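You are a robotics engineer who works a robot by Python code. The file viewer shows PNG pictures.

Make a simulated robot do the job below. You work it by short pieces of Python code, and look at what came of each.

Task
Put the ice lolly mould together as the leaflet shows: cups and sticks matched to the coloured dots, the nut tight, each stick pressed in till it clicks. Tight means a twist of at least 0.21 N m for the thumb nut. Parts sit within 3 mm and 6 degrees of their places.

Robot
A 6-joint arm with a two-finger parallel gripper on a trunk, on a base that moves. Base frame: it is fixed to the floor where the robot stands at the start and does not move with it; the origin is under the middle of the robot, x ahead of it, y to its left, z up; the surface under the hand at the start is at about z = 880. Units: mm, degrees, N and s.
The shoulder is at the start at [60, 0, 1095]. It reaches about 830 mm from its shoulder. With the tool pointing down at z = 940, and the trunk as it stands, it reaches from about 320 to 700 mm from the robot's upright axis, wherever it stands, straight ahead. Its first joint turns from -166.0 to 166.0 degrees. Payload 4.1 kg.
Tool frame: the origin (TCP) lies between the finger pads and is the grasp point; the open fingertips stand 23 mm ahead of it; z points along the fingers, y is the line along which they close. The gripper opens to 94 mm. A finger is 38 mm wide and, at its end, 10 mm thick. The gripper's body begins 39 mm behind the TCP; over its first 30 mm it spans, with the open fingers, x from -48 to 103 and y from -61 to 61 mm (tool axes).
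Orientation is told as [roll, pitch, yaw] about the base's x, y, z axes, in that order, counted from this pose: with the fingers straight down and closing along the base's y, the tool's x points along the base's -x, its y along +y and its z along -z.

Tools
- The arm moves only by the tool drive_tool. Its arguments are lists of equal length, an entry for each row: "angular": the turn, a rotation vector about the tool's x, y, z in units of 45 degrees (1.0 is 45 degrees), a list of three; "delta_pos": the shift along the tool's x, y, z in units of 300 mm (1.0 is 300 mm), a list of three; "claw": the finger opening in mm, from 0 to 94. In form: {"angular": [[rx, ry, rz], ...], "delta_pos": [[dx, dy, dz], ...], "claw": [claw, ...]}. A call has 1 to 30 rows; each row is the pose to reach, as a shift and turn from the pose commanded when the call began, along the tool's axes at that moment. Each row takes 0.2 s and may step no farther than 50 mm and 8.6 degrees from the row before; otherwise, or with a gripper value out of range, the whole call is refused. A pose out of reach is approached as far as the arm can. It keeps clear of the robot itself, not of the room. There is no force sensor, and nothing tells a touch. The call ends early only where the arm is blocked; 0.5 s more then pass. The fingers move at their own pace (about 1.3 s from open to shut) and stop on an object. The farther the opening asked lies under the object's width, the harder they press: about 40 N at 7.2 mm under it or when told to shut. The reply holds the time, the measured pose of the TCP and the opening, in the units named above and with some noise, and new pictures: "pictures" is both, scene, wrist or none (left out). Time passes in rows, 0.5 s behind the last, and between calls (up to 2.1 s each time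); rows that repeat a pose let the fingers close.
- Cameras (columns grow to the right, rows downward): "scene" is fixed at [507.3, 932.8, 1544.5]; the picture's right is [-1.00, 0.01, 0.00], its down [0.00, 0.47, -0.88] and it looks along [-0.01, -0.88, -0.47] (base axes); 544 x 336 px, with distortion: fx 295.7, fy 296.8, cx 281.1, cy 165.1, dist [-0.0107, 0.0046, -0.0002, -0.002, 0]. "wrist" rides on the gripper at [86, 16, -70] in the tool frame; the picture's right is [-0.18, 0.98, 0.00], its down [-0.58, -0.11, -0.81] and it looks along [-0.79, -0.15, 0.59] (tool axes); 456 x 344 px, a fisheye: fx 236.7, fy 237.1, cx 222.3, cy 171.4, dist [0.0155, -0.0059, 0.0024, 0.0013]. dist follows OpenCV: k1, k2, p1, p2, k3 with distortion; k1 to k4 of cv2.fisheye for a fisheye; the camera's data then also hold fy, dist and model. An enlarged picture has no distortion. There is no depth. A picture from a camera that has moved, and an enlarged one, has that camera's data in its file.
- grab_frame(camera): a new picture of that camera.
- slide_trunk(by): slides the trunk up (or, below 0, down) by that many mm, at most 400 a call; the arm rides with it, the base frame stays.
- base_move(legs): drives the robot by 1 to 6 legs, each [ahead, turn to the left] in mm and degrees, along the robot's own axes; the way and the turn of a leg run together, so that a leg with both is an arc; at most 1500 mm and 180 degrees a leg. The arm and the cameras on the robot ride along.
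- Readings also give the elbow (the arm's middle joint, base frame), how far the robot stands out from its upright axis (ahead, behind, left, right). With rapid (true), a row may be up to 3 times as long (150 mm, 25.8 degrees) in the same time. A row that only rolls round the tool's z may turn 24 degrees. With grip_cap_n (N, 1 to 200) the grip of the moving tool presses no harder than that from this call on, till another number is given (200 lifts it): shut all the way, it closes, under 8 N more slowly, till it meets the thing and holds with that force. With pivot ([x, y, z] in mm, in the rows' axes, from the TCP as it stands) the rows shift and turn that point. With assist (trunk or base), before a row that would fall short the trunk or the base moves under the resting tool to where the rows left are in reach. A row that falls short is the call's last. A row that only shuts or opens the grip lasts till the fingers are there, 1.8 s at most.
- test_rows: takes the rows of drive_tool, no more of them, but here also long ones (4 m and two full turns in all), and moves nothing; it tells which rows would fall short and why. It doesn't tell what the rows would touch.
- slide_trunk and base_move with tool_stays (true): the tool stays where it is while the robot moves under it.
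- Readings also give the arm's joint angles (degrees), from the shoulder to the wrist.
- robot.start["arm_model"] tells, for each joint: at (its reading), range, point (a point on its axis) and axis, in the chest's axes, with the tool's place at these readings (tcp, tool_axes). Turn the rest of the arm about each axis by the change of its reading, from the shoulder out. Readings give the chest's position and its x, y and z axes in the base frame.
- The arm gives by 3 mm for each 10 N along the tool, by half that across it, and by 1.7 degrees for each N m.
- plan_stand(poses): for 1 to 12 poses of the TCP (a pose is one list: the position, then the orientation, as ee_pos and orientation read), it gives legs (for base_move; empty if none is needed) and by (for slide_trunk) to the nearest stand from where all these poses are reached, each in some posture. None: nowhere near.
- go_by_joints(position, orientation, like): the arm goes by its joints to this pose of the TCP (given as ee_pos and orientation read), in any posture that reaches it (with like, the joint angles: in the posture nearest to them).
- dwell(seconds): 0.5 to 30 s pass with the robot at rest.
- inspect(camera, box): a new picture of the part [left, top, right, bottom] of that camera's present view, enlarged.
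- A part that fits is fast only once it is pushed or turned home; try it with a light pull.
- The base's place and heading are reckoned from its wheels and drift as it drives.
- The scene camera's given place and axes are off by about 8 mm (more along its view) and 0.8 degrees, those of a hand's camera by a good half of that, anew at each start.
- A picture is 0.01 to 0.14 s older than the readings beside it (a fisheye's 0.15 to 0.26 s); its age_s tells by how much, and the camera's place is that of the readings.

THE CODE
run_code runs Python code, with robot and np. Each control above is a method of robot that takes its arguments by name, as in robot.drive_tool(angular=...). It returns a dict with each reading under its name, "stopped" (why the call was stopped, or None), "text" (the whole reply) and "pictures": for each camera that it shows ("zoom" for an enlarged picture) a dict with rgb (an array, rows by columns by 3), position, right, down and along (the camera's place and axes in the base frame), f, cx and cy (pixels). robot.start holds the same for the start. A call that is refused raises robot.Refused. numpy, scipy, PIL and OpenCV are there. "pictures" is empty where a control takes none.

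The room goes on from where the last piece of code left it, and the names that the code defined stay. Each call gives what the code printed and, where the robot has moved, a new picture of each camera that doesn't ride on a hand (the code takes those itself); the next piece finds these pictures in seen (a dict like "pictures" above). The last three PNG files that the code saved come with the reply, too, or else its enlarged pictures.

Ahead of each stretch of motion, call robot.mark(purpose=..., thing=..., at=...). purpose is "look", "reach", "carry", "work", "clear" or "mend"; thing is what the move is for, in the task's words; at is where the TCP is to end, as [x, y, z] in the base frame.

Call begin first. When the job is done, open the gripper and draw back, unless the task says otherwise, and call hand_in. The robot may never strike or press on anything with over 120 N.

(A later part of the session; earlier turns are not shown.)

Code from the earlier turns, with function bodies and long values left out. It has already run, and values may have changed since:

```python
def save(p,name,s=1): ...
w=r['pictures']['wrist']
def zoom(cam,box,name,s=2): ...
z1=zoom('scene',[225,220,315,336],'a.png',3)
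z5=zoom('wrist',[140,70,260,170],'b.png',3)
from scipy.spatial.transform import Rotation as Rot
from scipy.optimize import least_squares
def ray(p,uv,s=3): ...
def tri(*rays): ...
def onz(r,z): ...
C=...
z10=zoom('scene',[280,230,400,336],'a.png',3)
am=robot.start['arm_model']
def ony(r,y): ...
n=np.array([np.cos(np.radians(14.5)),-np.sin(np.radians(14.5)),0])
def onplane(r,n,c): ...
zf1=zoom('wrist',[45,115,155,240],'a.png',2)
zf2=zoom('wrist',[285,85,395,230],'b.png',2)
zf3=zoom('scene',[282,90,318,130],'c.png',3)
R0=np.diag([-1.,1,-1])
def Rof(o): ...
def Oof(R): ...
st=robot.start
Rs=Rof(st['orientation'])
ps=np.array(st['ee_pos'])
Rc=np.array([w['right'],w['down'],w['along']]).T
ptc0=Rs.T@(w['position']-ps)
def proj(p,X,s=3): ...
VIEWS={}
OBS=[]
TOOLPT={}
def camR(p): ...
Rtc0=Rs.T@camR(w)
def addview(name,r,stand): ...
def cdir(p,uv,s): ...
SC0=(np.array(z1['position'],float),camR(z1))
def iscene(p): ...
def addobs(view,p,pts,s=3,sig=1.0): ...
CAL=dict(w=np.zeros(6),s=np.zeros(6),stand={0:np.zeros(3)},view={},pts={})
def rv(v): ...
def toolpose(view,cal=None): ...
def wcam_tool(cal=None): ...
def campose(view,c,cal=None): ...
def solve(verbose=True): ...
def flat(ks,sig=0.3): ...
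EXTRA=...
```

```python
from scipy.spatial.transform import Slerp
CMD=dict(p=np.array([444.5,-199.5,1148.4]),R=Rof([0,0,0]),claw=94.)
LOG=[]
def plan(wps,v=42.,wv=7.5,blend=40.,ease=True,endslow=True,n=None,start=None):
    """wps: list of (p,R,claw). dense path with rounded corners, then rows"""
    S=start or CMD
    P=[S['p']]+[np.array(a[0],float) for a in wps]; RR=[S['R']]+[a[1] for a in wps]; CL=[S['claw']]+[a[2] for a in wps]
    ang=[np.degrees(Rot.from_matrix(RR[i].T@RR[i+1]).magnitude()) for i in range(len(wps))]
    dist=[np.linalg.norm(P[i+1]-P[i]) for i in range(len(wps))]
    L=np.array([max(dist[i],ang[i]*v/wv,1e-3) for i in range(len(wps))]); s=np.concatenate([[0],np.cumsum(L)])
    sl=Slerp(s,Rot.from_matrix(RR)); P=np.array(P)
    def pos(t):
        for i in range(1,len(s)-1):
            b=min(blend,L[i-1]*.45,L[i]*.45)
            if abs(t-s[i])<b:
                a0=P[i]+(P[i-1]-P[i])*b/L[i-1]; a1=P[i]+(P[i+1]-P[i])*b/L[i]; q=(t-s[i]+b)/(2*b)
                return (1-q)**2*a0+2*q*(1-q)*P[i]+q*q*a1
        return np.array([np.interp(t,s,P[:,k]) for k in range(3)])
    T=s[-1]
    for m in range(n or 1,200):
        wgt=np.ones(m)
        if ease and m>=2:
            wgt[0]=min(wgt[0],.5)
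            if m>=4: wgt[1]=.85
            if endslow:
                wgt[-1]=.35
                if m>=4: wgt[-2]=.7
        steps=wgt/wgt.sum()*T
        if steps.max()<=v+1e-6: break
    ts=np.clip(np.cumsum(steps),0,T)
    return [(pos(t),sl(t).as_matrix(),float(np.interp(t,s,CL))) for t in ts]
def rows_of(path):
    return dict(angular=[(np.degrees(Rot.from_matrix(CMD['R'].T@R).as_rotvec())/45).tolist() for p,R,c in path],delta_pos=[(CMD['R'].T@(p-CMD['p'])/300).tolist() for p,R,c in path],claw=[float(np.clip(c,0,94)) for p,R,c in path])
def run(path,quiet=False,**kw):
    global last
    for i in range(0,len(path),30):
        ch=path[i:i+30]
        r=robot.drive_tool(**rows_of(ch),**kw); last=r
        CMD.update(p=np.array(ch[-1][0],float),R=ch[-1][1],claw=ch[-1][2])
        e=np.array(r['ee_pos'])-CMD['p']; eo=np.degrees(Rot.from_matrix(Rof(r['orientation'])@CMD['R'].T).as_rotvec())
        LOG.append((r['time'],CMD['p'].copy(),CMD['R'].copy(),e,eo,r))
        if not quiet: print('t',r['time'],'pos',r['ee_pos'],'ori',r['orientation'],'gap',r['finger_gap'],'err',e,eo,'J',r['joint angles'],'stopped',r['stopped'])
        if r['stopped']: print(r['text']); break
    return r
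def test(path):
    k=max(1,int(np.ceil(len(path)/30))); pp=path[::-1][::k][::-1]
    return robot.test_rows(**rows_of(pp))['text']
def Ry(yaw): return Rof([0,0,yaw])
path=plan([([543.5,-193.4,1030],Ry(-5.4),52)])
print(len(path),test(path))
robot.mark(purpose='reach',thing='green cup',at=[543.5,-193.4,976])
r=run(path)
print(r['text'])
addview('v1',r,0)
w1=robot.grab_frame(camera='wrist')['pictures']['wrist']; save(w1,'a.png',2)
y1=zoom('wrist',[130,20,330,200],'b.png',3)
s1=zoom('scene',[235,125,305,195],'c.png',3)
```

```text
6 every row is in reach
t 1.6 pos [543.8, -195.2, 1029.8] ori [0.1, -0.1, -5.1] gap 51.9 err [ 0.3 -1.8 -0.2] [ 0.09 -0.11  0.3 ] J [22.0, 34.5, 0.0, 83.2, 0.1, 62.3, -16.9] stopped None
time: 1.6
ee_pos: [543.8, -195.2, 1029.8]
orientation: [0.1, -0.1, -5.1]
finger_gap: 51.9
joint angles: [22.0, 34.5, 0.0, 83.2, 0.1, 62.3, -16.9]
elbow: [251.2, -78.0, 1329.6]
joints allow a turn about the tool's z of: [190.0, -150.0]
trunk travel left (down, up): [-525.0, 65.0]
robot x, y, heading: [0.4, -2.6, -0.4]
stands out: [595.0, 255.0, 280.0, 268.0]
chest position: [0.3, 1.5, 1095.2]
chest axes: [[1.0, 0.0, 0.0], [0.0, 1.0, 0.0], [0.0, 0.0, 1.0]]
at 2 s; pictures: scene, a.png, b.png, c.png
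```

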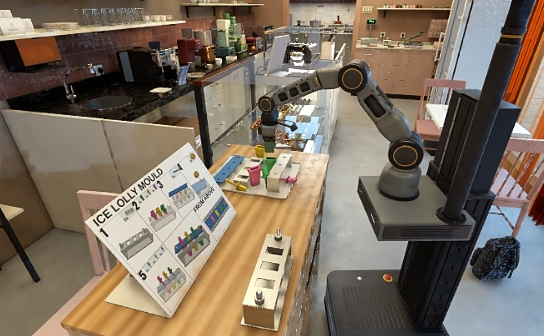

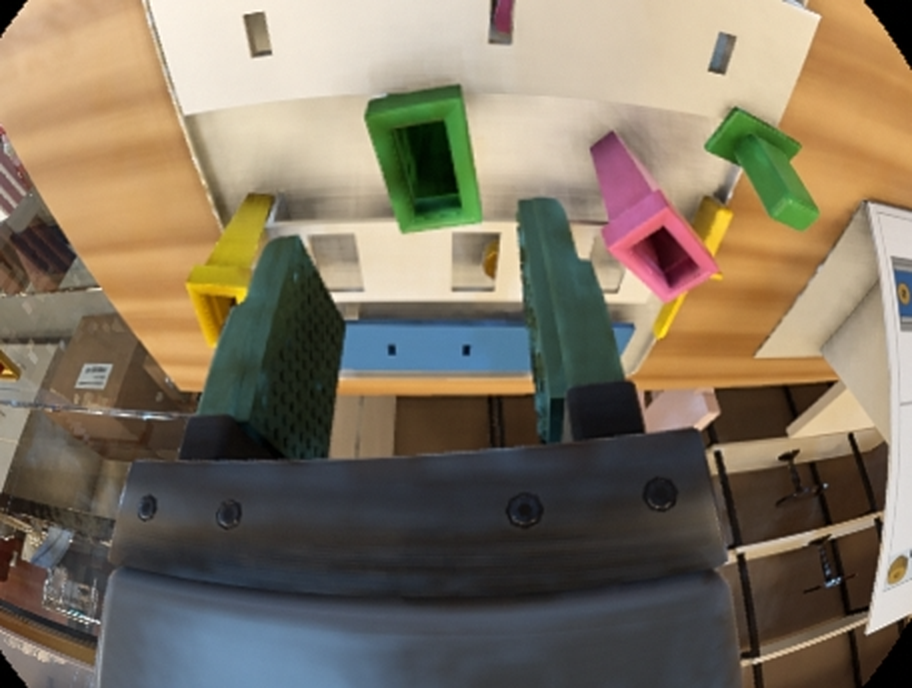

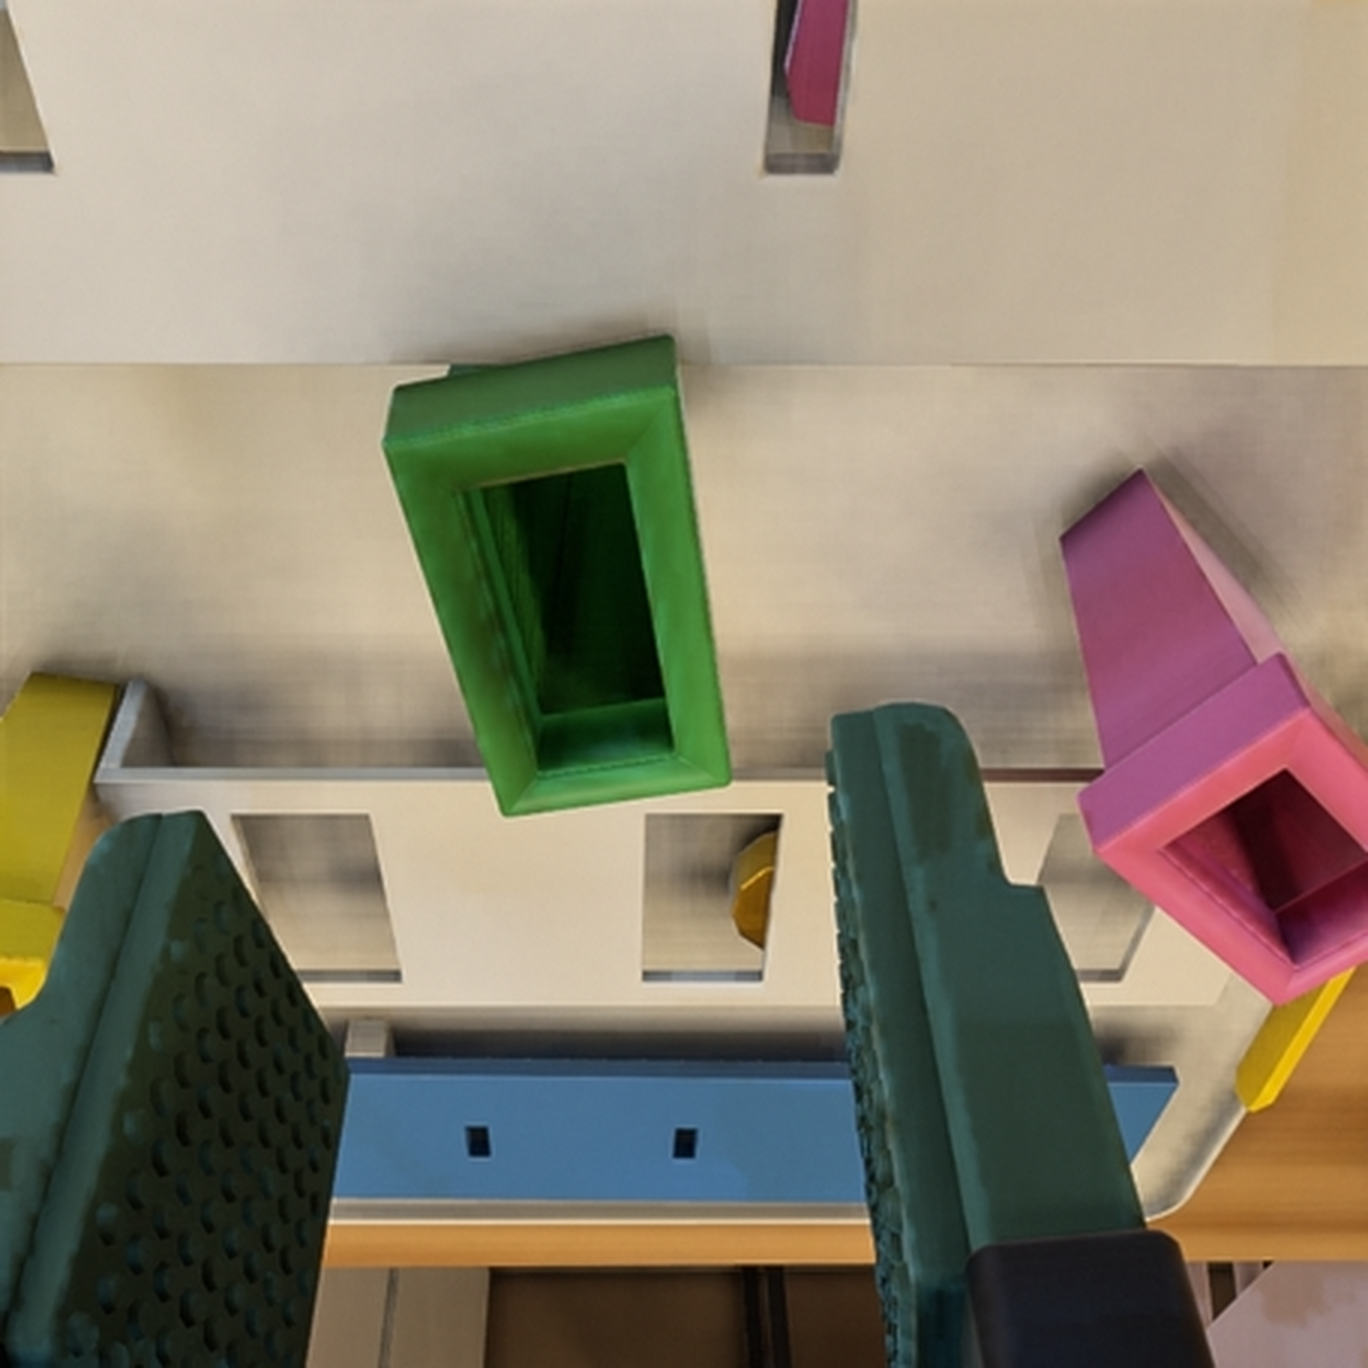

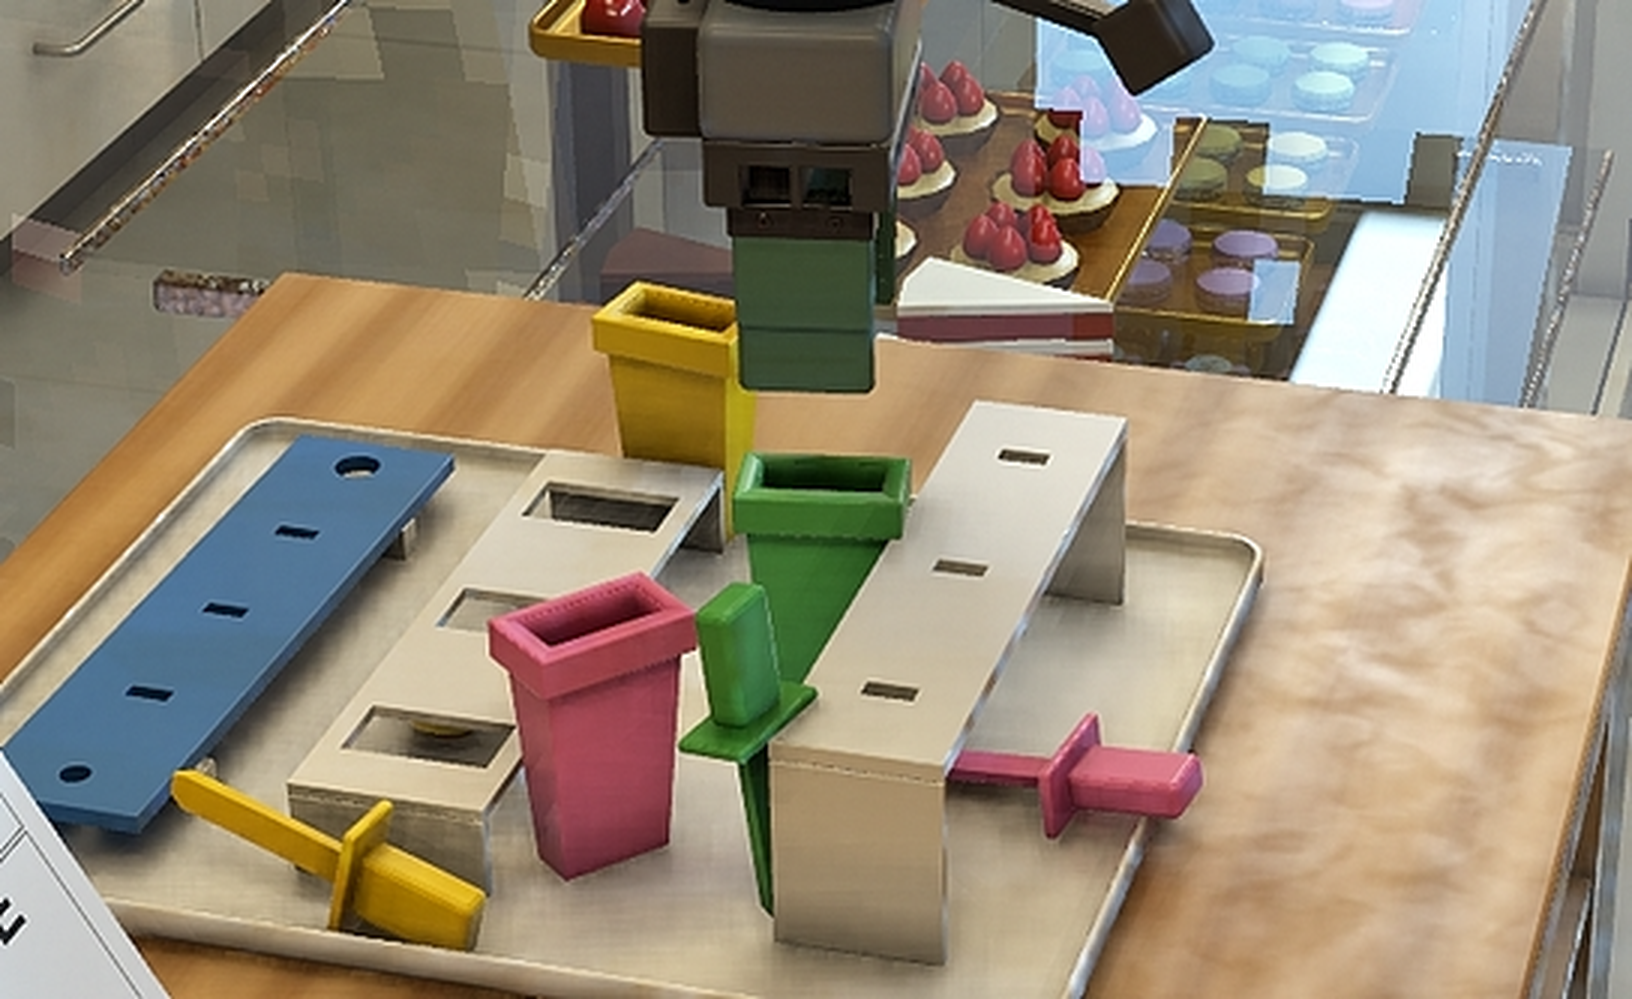

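```python
def FK(J,chest=np.array([0,0,1095.])):
    T=np.eye(4)
    for i in range(7):
        a=np.array(am['axis'][i]); 
        if np.linalg.norm(a)<.5: continue
        R=rv(a/np.linalg.norm(a)*np.radians(J[i]-am['at'][i])); p=np.array(am['point'][i])
        M=np.eye(4); M[:3,:3]=R; M[:3,3]=p-R@p; T=T@M
    return T[:3,:3]@np.array(am['tcp'])+T[:3,3]+chest, T[:3,:3]@np.array(am['tool_axes']).T
p,R=FK(r['joint angles']); print(p,Oof(R))
VIEWS['v0'].update(p=np.array([444.5,-199.5,1148.4]),R=Rof([0,0,0]))
VIEWS['v1'].update(p=(p+np.array(r['ee_pos'])+CMD['p'])/3,R=Rof([0,0,-5.2]))
addobs('v1',y1,{'lid_s1':(478,1141),'lid_s2':(685,1143),'lb_h1_-x-y':(231,814),'lb_h1_-x+y':(370,814),'lb_h1_+x+y':(402,982),'lb_h3+x+y':(1121,981),'lb_-x-y':(95,783),'lb_+x+y':(1216,1004),
 'lb_h2-x-y':(645,813),'lb_h2-x+y':(783,813),'lb_h2+x+y':(762,982),'lb_h2+x-y':(641,982)},sig=1.2)
addobs('v0',z5,{'lb_h2-x-y':(1068,675),'lb_h2-x+y':(1226,686),'lb_h2+x+y':(1180,890),'lb_h2+x-y':(1033,881)},sig=1.2)
addobs('v1',y1,{'gcup-x-y':(383,444),'gcup-x+y':(681,386),'gcup+x+y':(732,784),'gcup+x-y':(502,817),'pcup a':(1092,850),'pcup b':(1312,706),'pcup d':(1277,1005),'pcup foot b':(1142,468),'lid_c-x+y':(1179,1082),'lb_foot':(128,682)},sig=2.5)
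g=51.9/2+.6
TOOLPT.update({'1fL+':((18.7,-g,22.9),(.5,.5,.5)),'1fL-':((-18.7,-g,22.9),(.5,.5,.5)),'1fR+':((18.7,g,22.9),(.5,.5,.5)),'1fo+':((19,g+6.6,23),(.5,1,.5)),'1fo-':((-19,g+6.6,23),(.5,1,.5))})
addobs('v1',y1,{'1fL+':(203,809),'1fL-':(351,1072),'1fR+':(831,714)},sig=2)
addobs('v1',s1,{'1fo+':(874,392),'1fo-':(740,390)},sig=1.5)
y1b=zoom('wrist',[290,30,420,180],'a.png',3)
y1c=zoom('wrist',[70,0,300,100],'b.png',3)
solve(); print(CAL['view'])
P=CAL['pts']
for c in ('gcup','ycup'): print(c,np.mean([P[k] for k in P if k.startswith(c)],0))
for k in ('lid_big','lid_s2','lid_small','tb_foot+y','pcup a','pcup b','pcup d'): print(k,P[k])
```

```text
[ 543.82 -195.2  1030.38] [ 0.08 -0.02 -5.14]
w [-0.35  5.38  5.03] [-0.28  0.74 -0.24] +- [0.61 0.63 0.69] [0.2  0.24 0.21] 
s [1.81 7.48 1.82] [-0.53  0.15  0.  ] +- [5.49 4.79 3.94] rms 0.37
stands {0: (array([0., 0.]), np.float64(0.0))}
worst [('v0', 's', 'lb_h1_-x+y', np.float64(1.1)), ('v1', 's', '1fo-', np.float64(1.0)), ('v1', 'w', 'lb_h1_-x-y', np.float64(0.8)), ('v0', 'w', 'fR-', np.float64(0.7)), ('v1', 'w', 'pcup d', np.float64(0.7)), ('v1', 'w', 'lb_-x-y', np.float64(0.7))]
{'v0': array([ 0.12,  0.15, -0.23, -0.  ,  0.  ,  0.  ]), 'v1': array([-0.12, -0.16,  0.23, -0.  , -0.  , -0.  ])}
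gcup [ 543.84 -193.37  961.73]
ycup [ 591.59 -311.01  961.69]
lid_big [ 702.92 -321.16  900.78]
lid_s2 [ 732.36 -222.37  900.8 ]
lid_small [ 762.14 -123.72  900.83]
tb_foot+y [507.5  -46.93 883.72]
pcup a [ 594.48 -135.04  961.65]
pcup b [ 577.46 -109.85  961.76]
pcup d [ 636.11 -106.22  961.63]
at 2 s; pictures: a.png, b.png
```

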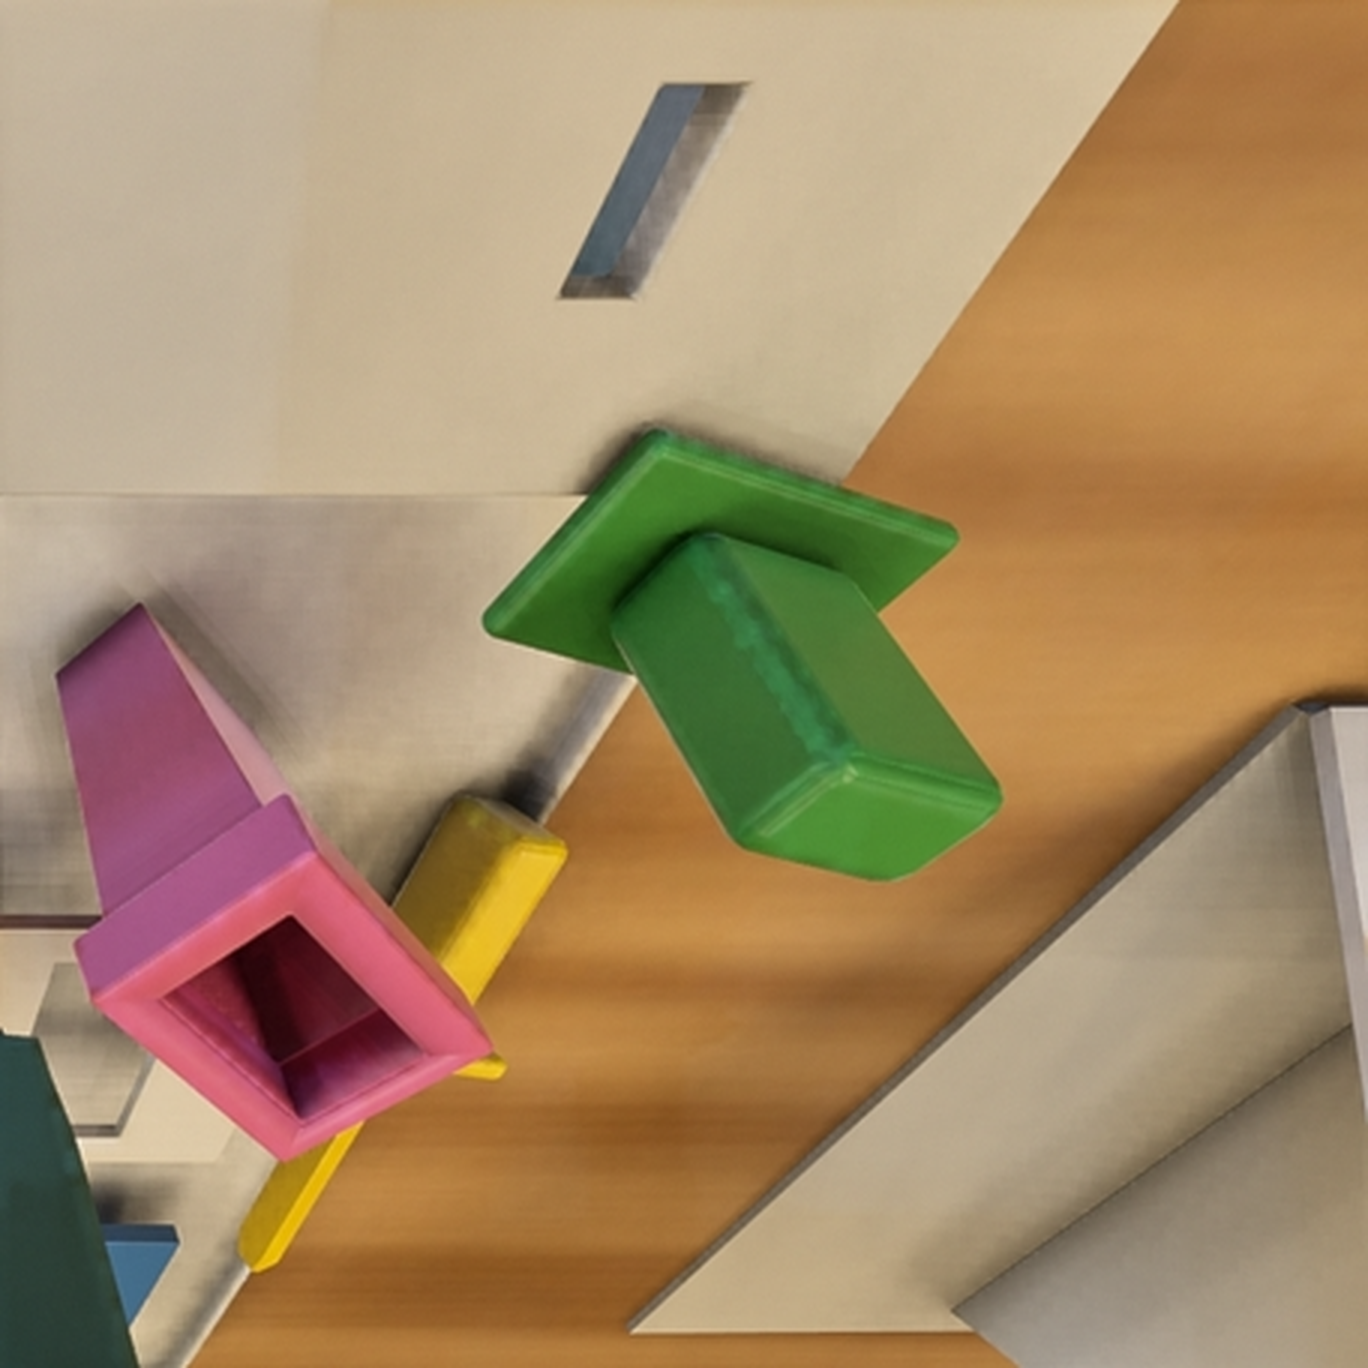

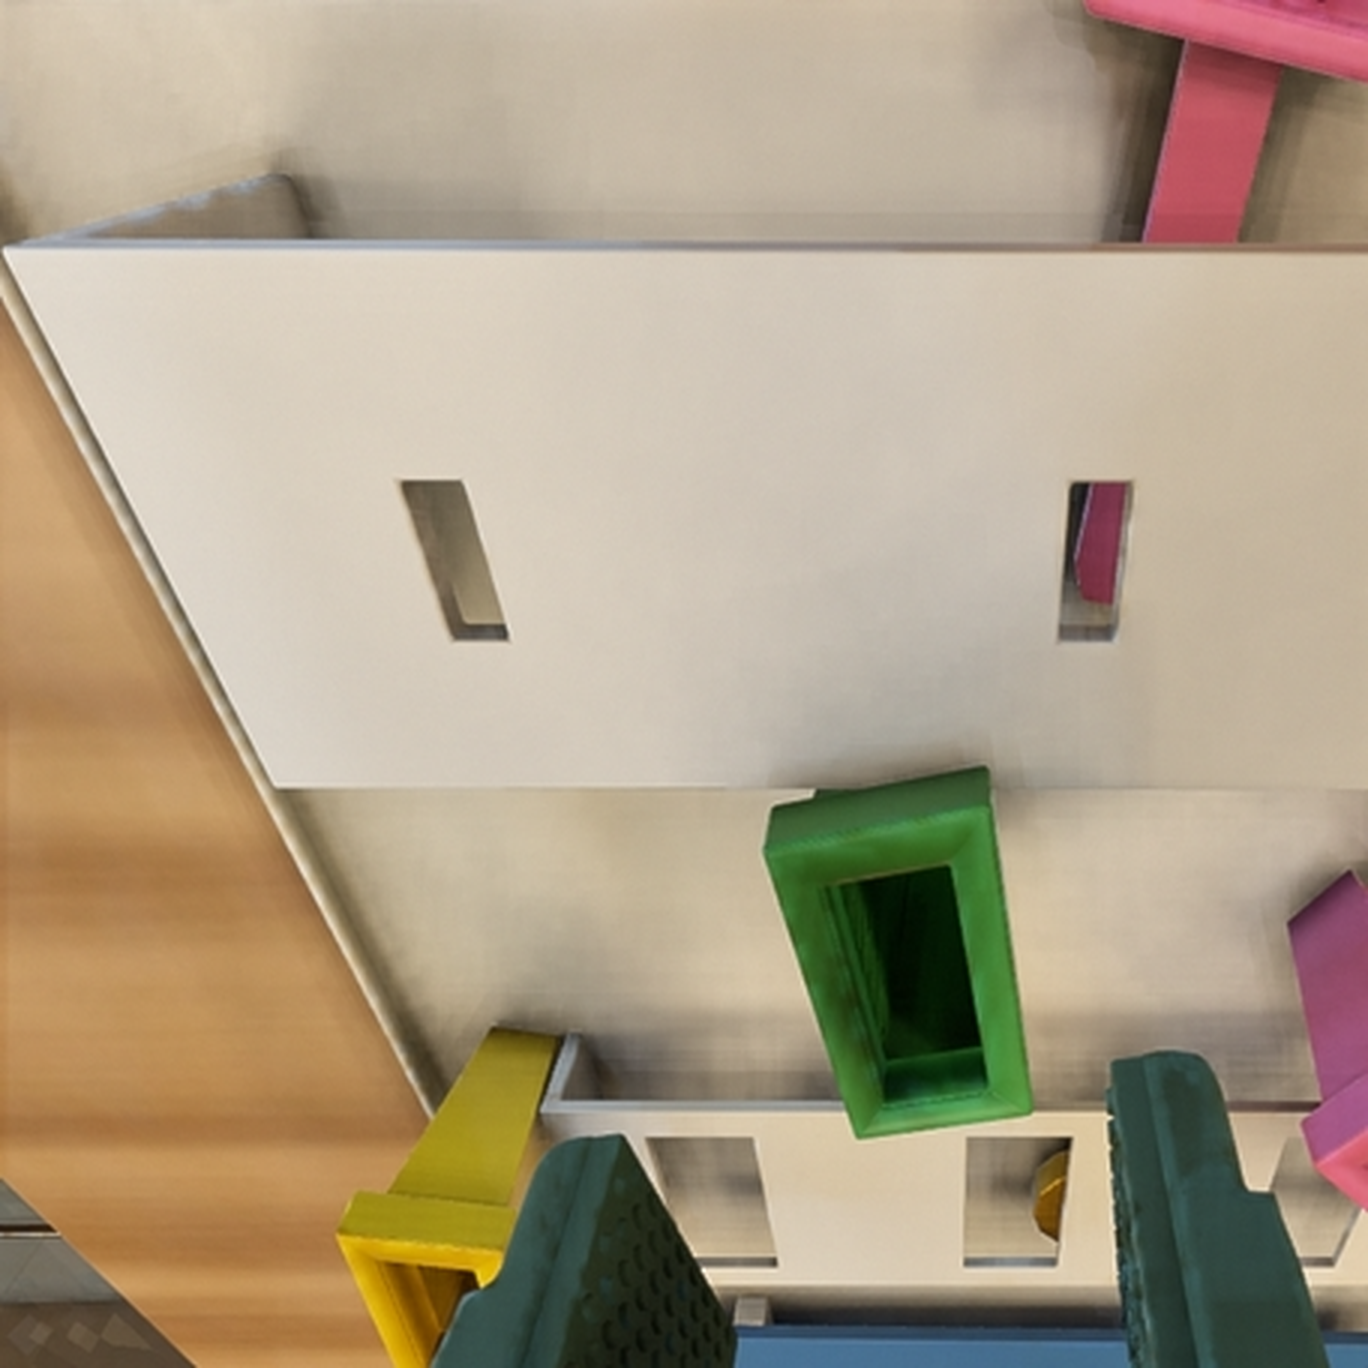

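```python
def meas(r=None):
    r=r or last
    p=np.array(r['ee_pos'],float); R=Rof(r['orientation'])
    return p,R
def bias():
    p,R=meas(); return CMD['p']-p
VIEWS['v1'].update(p=np.array([543.8,-195.2,1030.1]),R=Rof([0.08,-0.06,-5.12]))
addobs('v1',y1c,{'tb_s1':(456,560),'tb_s2':(1095,561),'tb_-x-y':(4,250),'tb_+x-y':(275,787)},sig=1.5)
addobs('v1',y1b,{'tb_s3':(651,193)},sig=2)
solve()
P=CAL['pts']; gc=np.mean([P[k] for k in P if k.startswith('gcup')],0); print(gc)
b=bias(); b[2]=0
tgt=np.array([gc[0],gc[1],gc[2]+13])+b
path=plan([(tgt,Ry(-5.6),46)],v=25)
path+=[(tgt,Ry(-5.6),0)]
robot.mark(purpose='reach',thing='green cup',at=tgt.tolist())
r=run(path,grip_cap_n=25)
addview('v2',r,0)
y2=zoom('wrist',[110,20,350,230],'a.png',3)
s2=zoom('scene',[235,125,305,195],'b.png',3)
```

```text
w [-0.17  5.84  4.7 ] [-0.27  0.57 -0.35] +- [0.58 0.59 0.67] [0.2  0.22 0.2 ] 
s [0.3  8.73 1.26] [-0.49  0.07  0.05] +- [5.36 4.84 3.94] rms 0.39
stands {0: (array([0., 0.]), np.float64(0.0))}
worst [('v1', 's', '1fo-', np.float64(1.4)), ('v0', 'w', 'tb_-x-y', np.float64(1.1)), ('v0', 's', 'tb_-x-y', np.float64(1.0)), ('v0', 's', 'lb_h1_-x+y', np.float64(1.0)), ('v0', 'w', 'tb_+x-y', np.float64(0.8)), ('v1', 'w', 'tb_-x-y', np.float64(0.8))]
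[ 544.12 -194.06  961.33]
t 4.5 pos [542.8, -192.1, 972.3] ori [-0.1, 0.1, -5.4] gap 0.1 err [-1.02  0.16 -2.03] [-0.09  0.11  0.2 ] J [21.6, 39.1, 0.0, 86.3, -0.2, 54.8, -16.0] stopped None
at 5 s; pictures: scene, a.png, b.png
```

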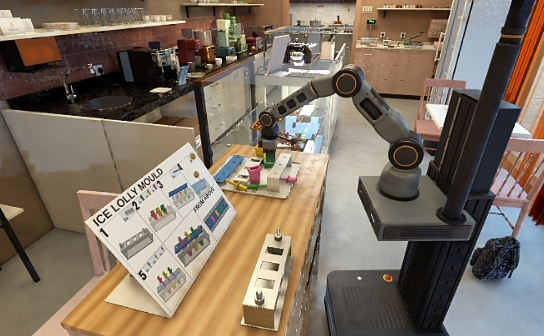

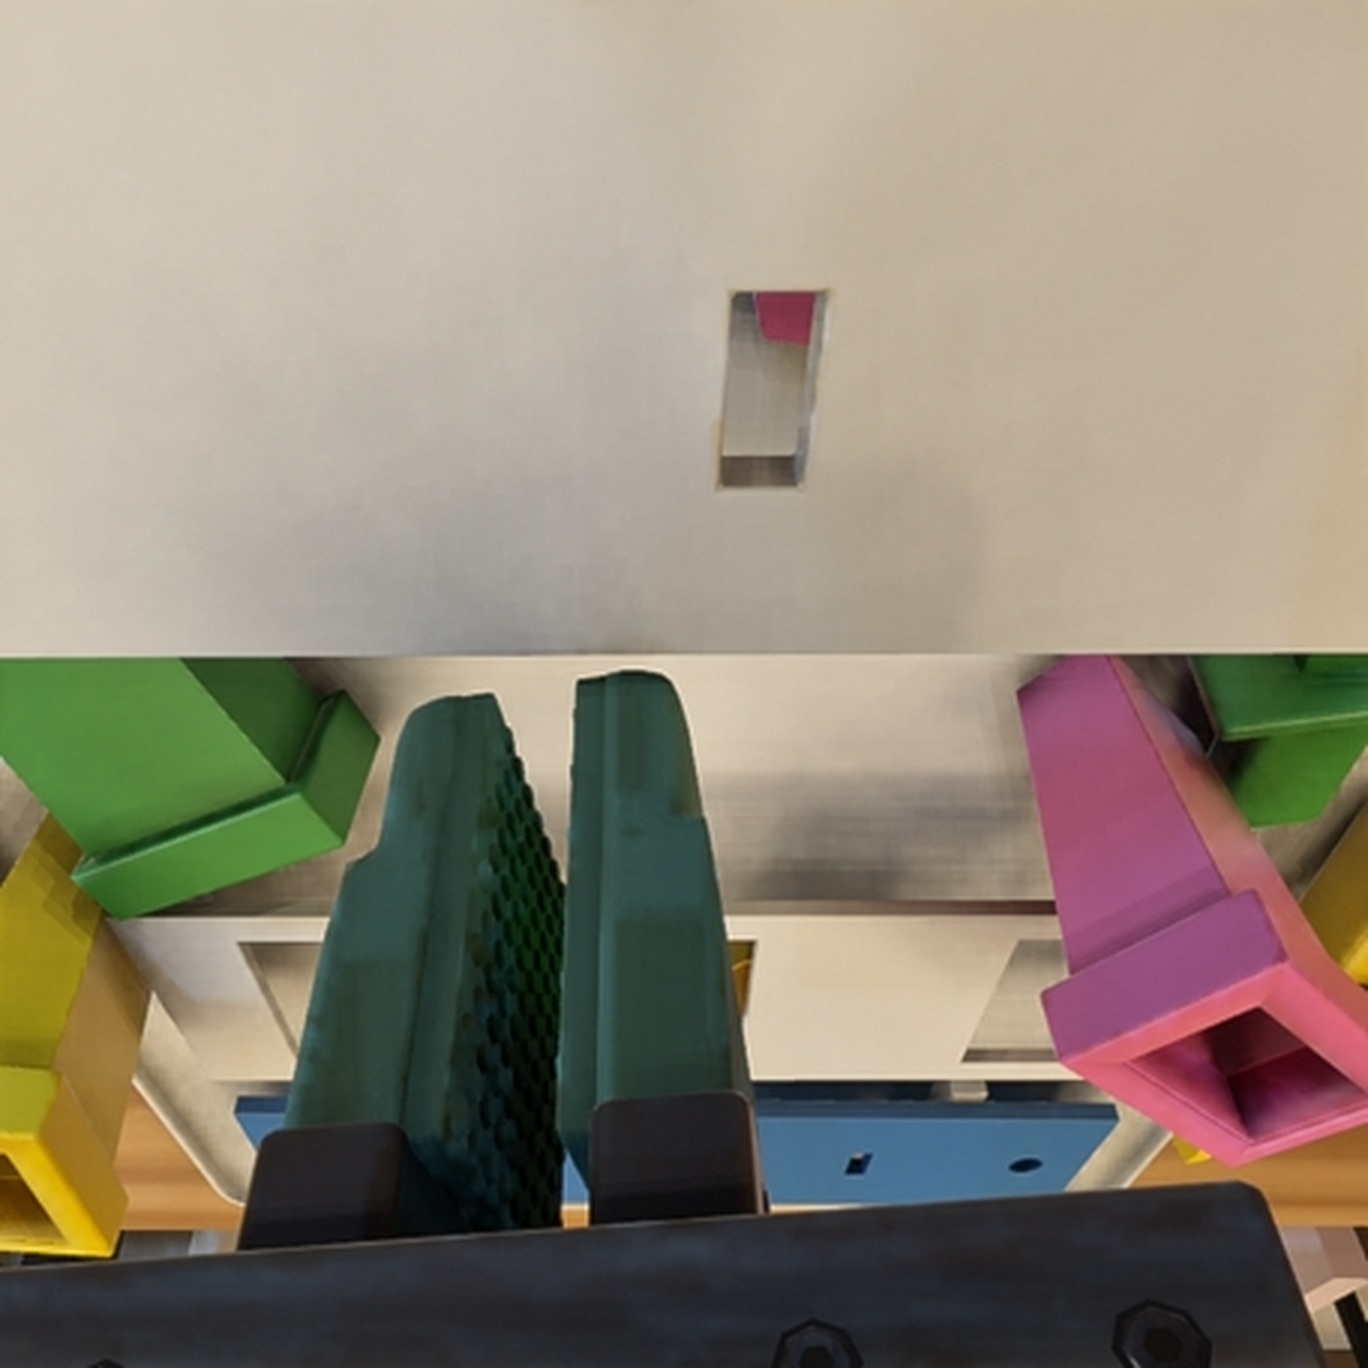

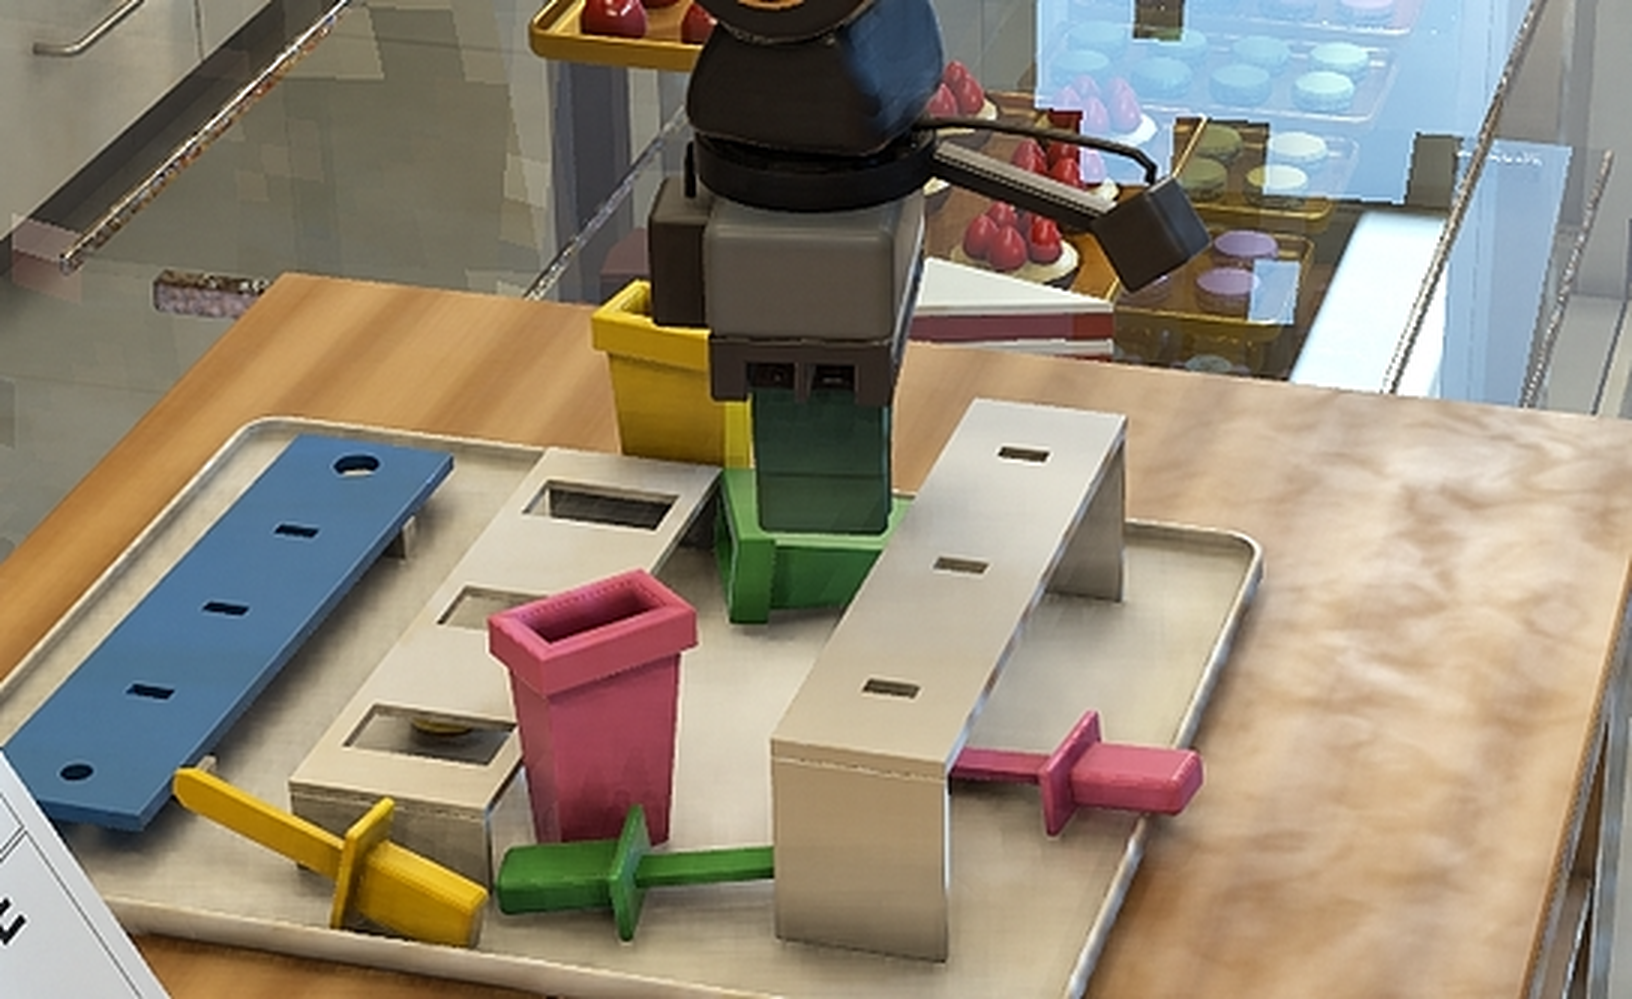

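```python
print(last['text']); print(FK(last['joint angles'])[0])
w2=robot.grab_frame(camera='wrist')['pictures']['wrist']; save(w2,'a.png',2); print(w2['position'],w2['age_s'],y2['position'],y2['age_s'])
s2b=zoom('scene',[235,125,305,195],'b.png',3)
y2b=zoom('wrist',[90,30,250,170],'c.png',3)
```

```text
time: 4.5
ee_pos: [542.8, -192.1, 972.3]
orientation: [-0.1, 0.1, -5.4]
finger_gap: 0.1
joint angles: [21.6, 39.1, 0.0, 86.3, -0.2, 54.8, -16.0]
elbow: [266.2, -83.3, 1314.3]
joints allow a turn about the tool's z of: [180.0, -150.0]
trunk travel left (down, up): [-525.0, 65.0]
robot x, y, heading: [0.4, -2.6, -0.4]
stands out: [597.0, 255.0, 280.0, 268.0]
chest position: [0.4, 1.5, 1095.2]
chest axes: [[1.0, -0.0001, -0.0001], [0.0001, 1.0, 0.0], [0.0001, 0.0, 1.0]]
[ 543.2  -191.87  971.95]
[ 460.  -168.3 1042.8] 0.214 [ 460.  -168.3 1042.8] 0.214
at 5 s; pictures: a.png, b.png, c.png
```

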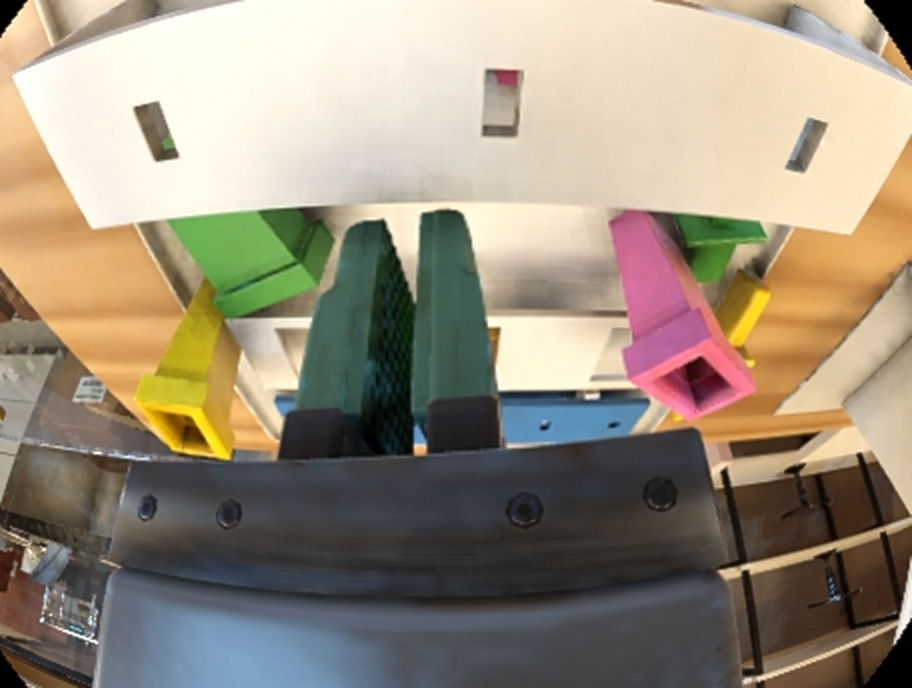

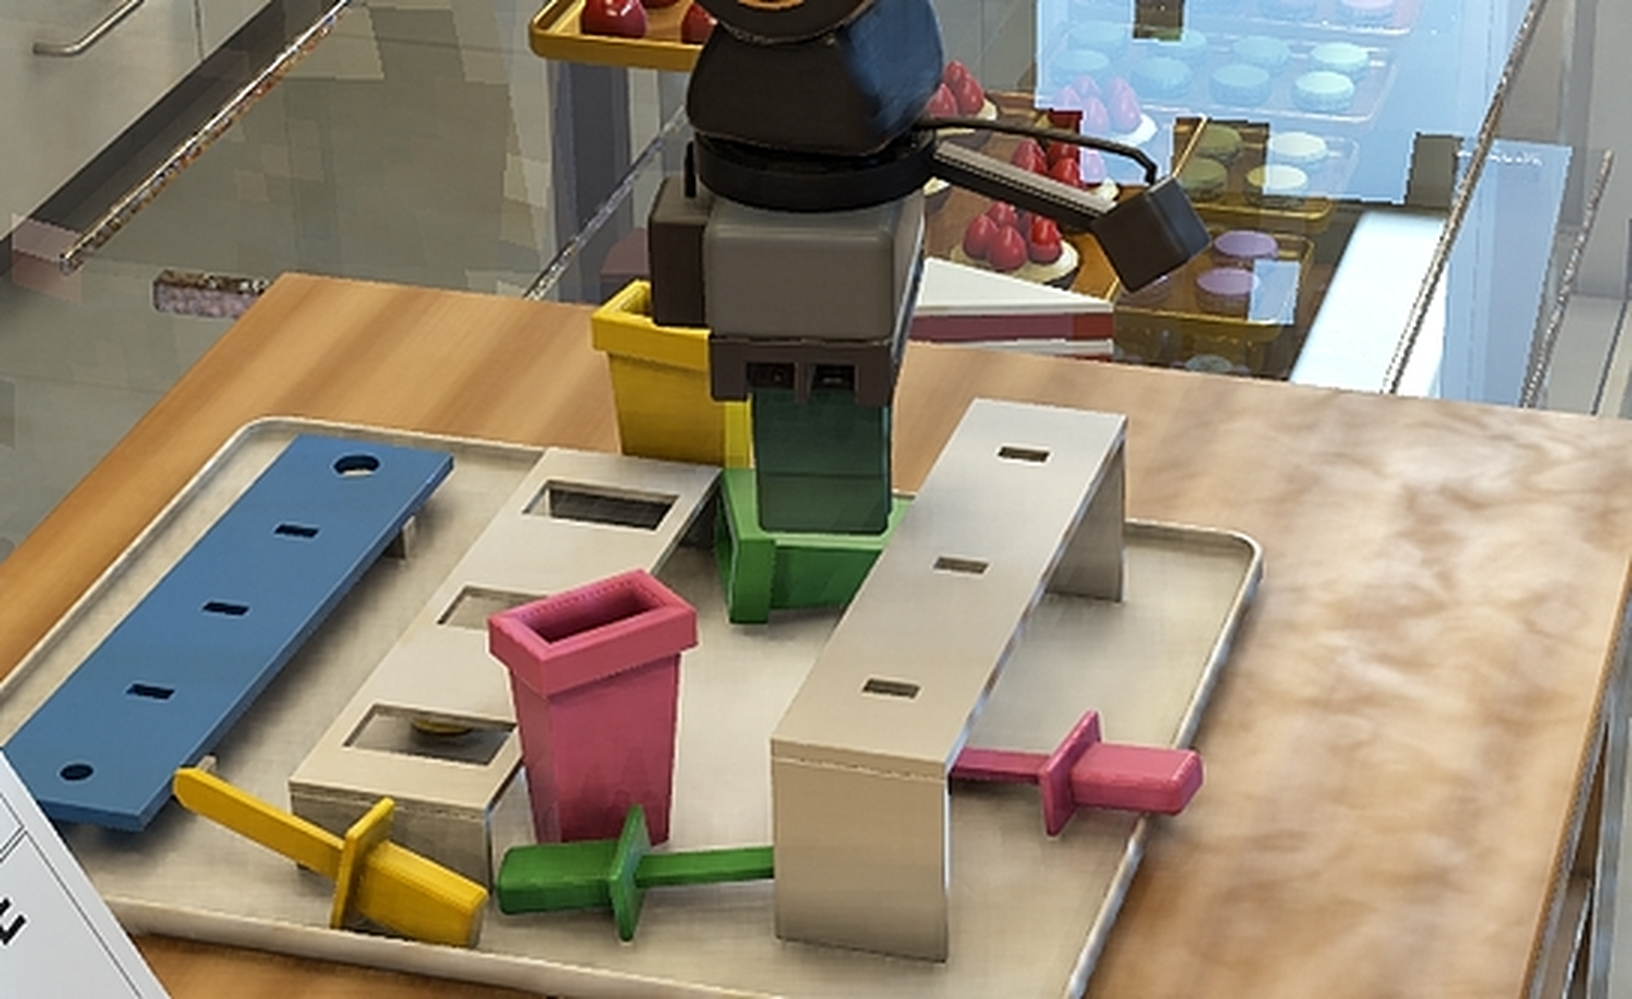

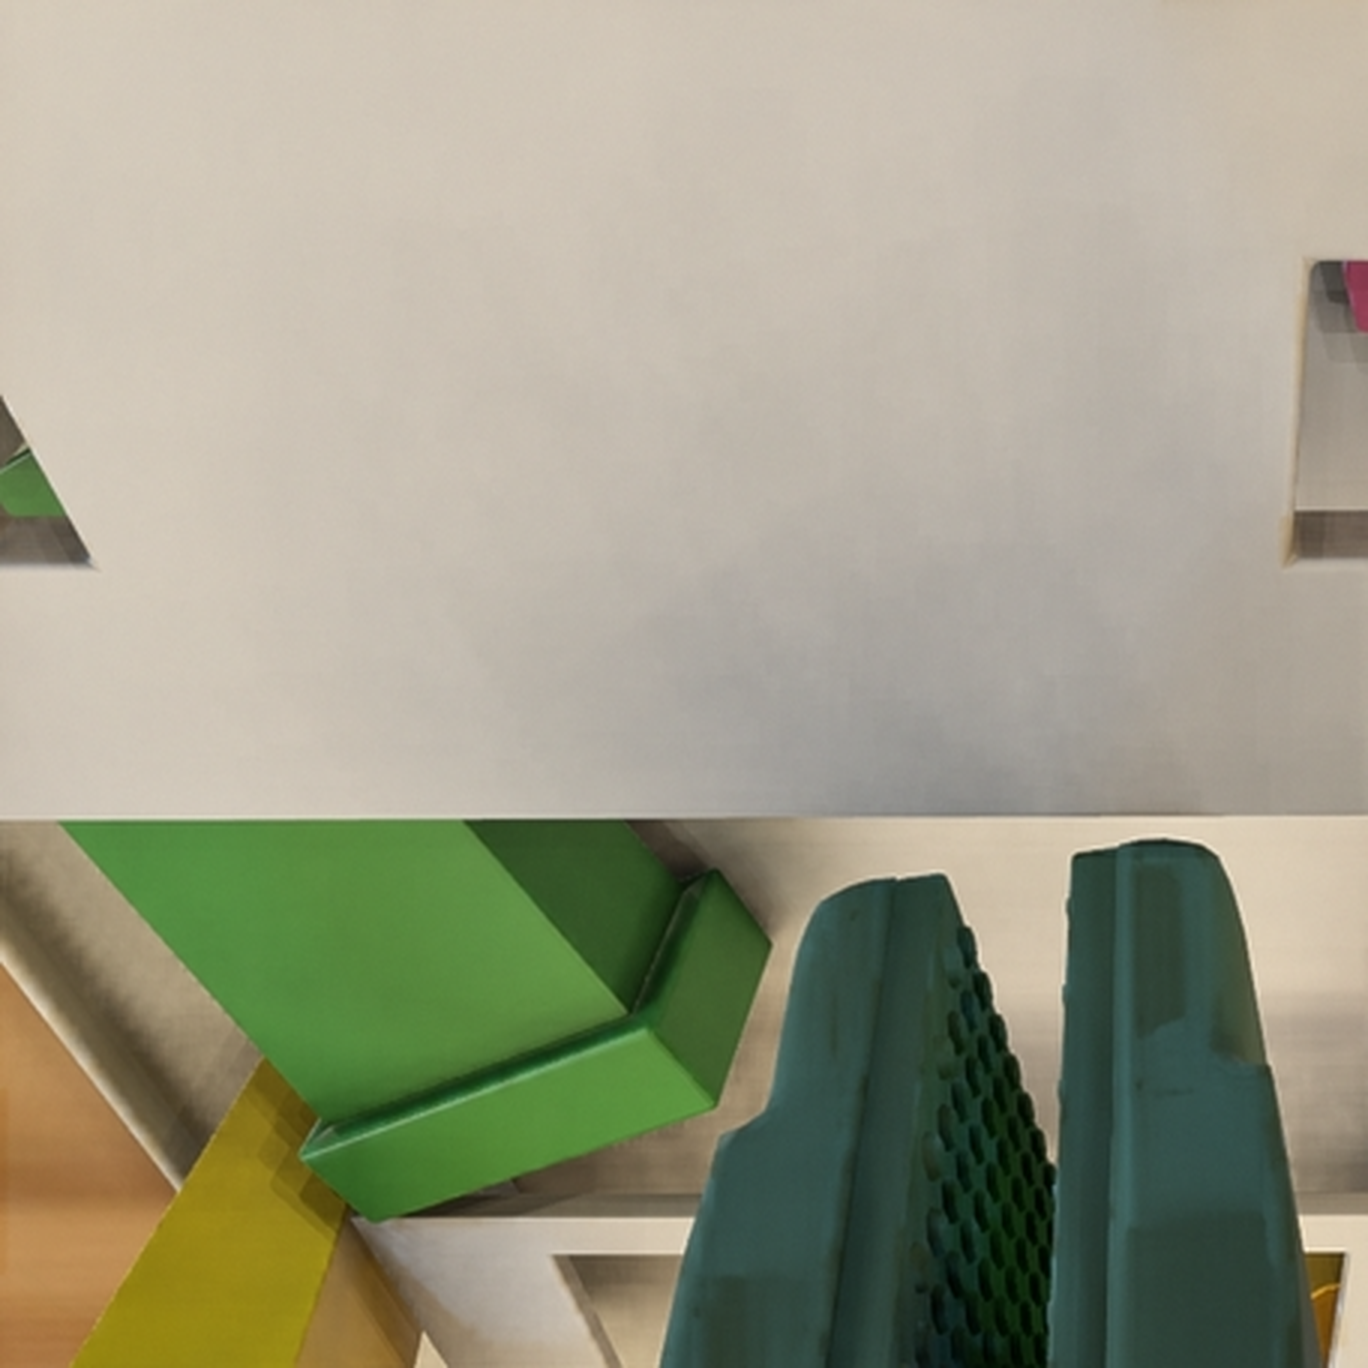

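```python
def cray(view,p,uv,s=3):
    o,R=campose(view,'s' if iscene(p) else 'w'); return o,R@cdir(p,uv,s)
def cproj(view,p,X,s=3):
    o,R=campose(view,'s' if iscene(p) else 'w'); q=(np.asarray(X,float)-o)@R
    return np.stack([(p['cx']+p['f']*q[...,0]/q[...,2]+.5)*s-.5,(p['cy']+p['f']*q[...,1]/q[...,2]+.5)*s-.5],-1)
def addview(name,r,stand):
    p,R=meas(r)
    if stand==0:
        p2,R2=FK(r['joint angles'],np.array([0,0,r['chest position'][2]-0.2])); p=(p+p2)/2; R=Slerp([0,1],Rot.from_matrix([R,R2]))(.5).as_matrix()
    VIEWS[name]=dict(p=p,R=R,stand=stand)
addview('v2',last,0)
s2c=zoom('scene',[260,152,280,172],'a.png',3)
s2d=zoom('scene',[238,170,278,198],'b.png',3)
y2c=zoom('wrist',[290,80,410,200],'c.png',3)
for a,b in [((631,1016),(772,540)),((714,1107),(737,540)),((718,870),(769,622)),((772,944),(730,622)),((372,1220),(722,468))]:
    print(tri(cray('v2',y2b,a),cray('v2',s2b,b)))
for k,uv in {'tb_s2':(773,390),'lid_s3':(859,1163),'lid_small':(1025,1165),'pcup foot b':(1075,650)}.items(): print(k,onz(cray('v2',y2,uv),P[k][2])-P[k])
```

```text
(array([ 562.18, -249.68,  910.06]), [0.5, 0.5])
(array([ 573.53, -245.05,  913.34]), [0.3, 0.3])
(array([ 564.12, -244.8 ,  883.58]), [0.3, 0.3])
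(array([ 576.36, -243.85,  883.9 ]), [0.0, 0.0])
(array([ 580.42, -295.01,  913.39]), [0.2, 0.2])
tb_s2 [-0.55 -2.36  0.  ]
lid_s3 [ 1.2  -1.64  0.  ]
lid_small [ 1.92 -0.99  0.  ]
pcup foot b [ 2.73 -5.76  0.  ]
at 5 s; pictures: a.png, b.png, c.png
```

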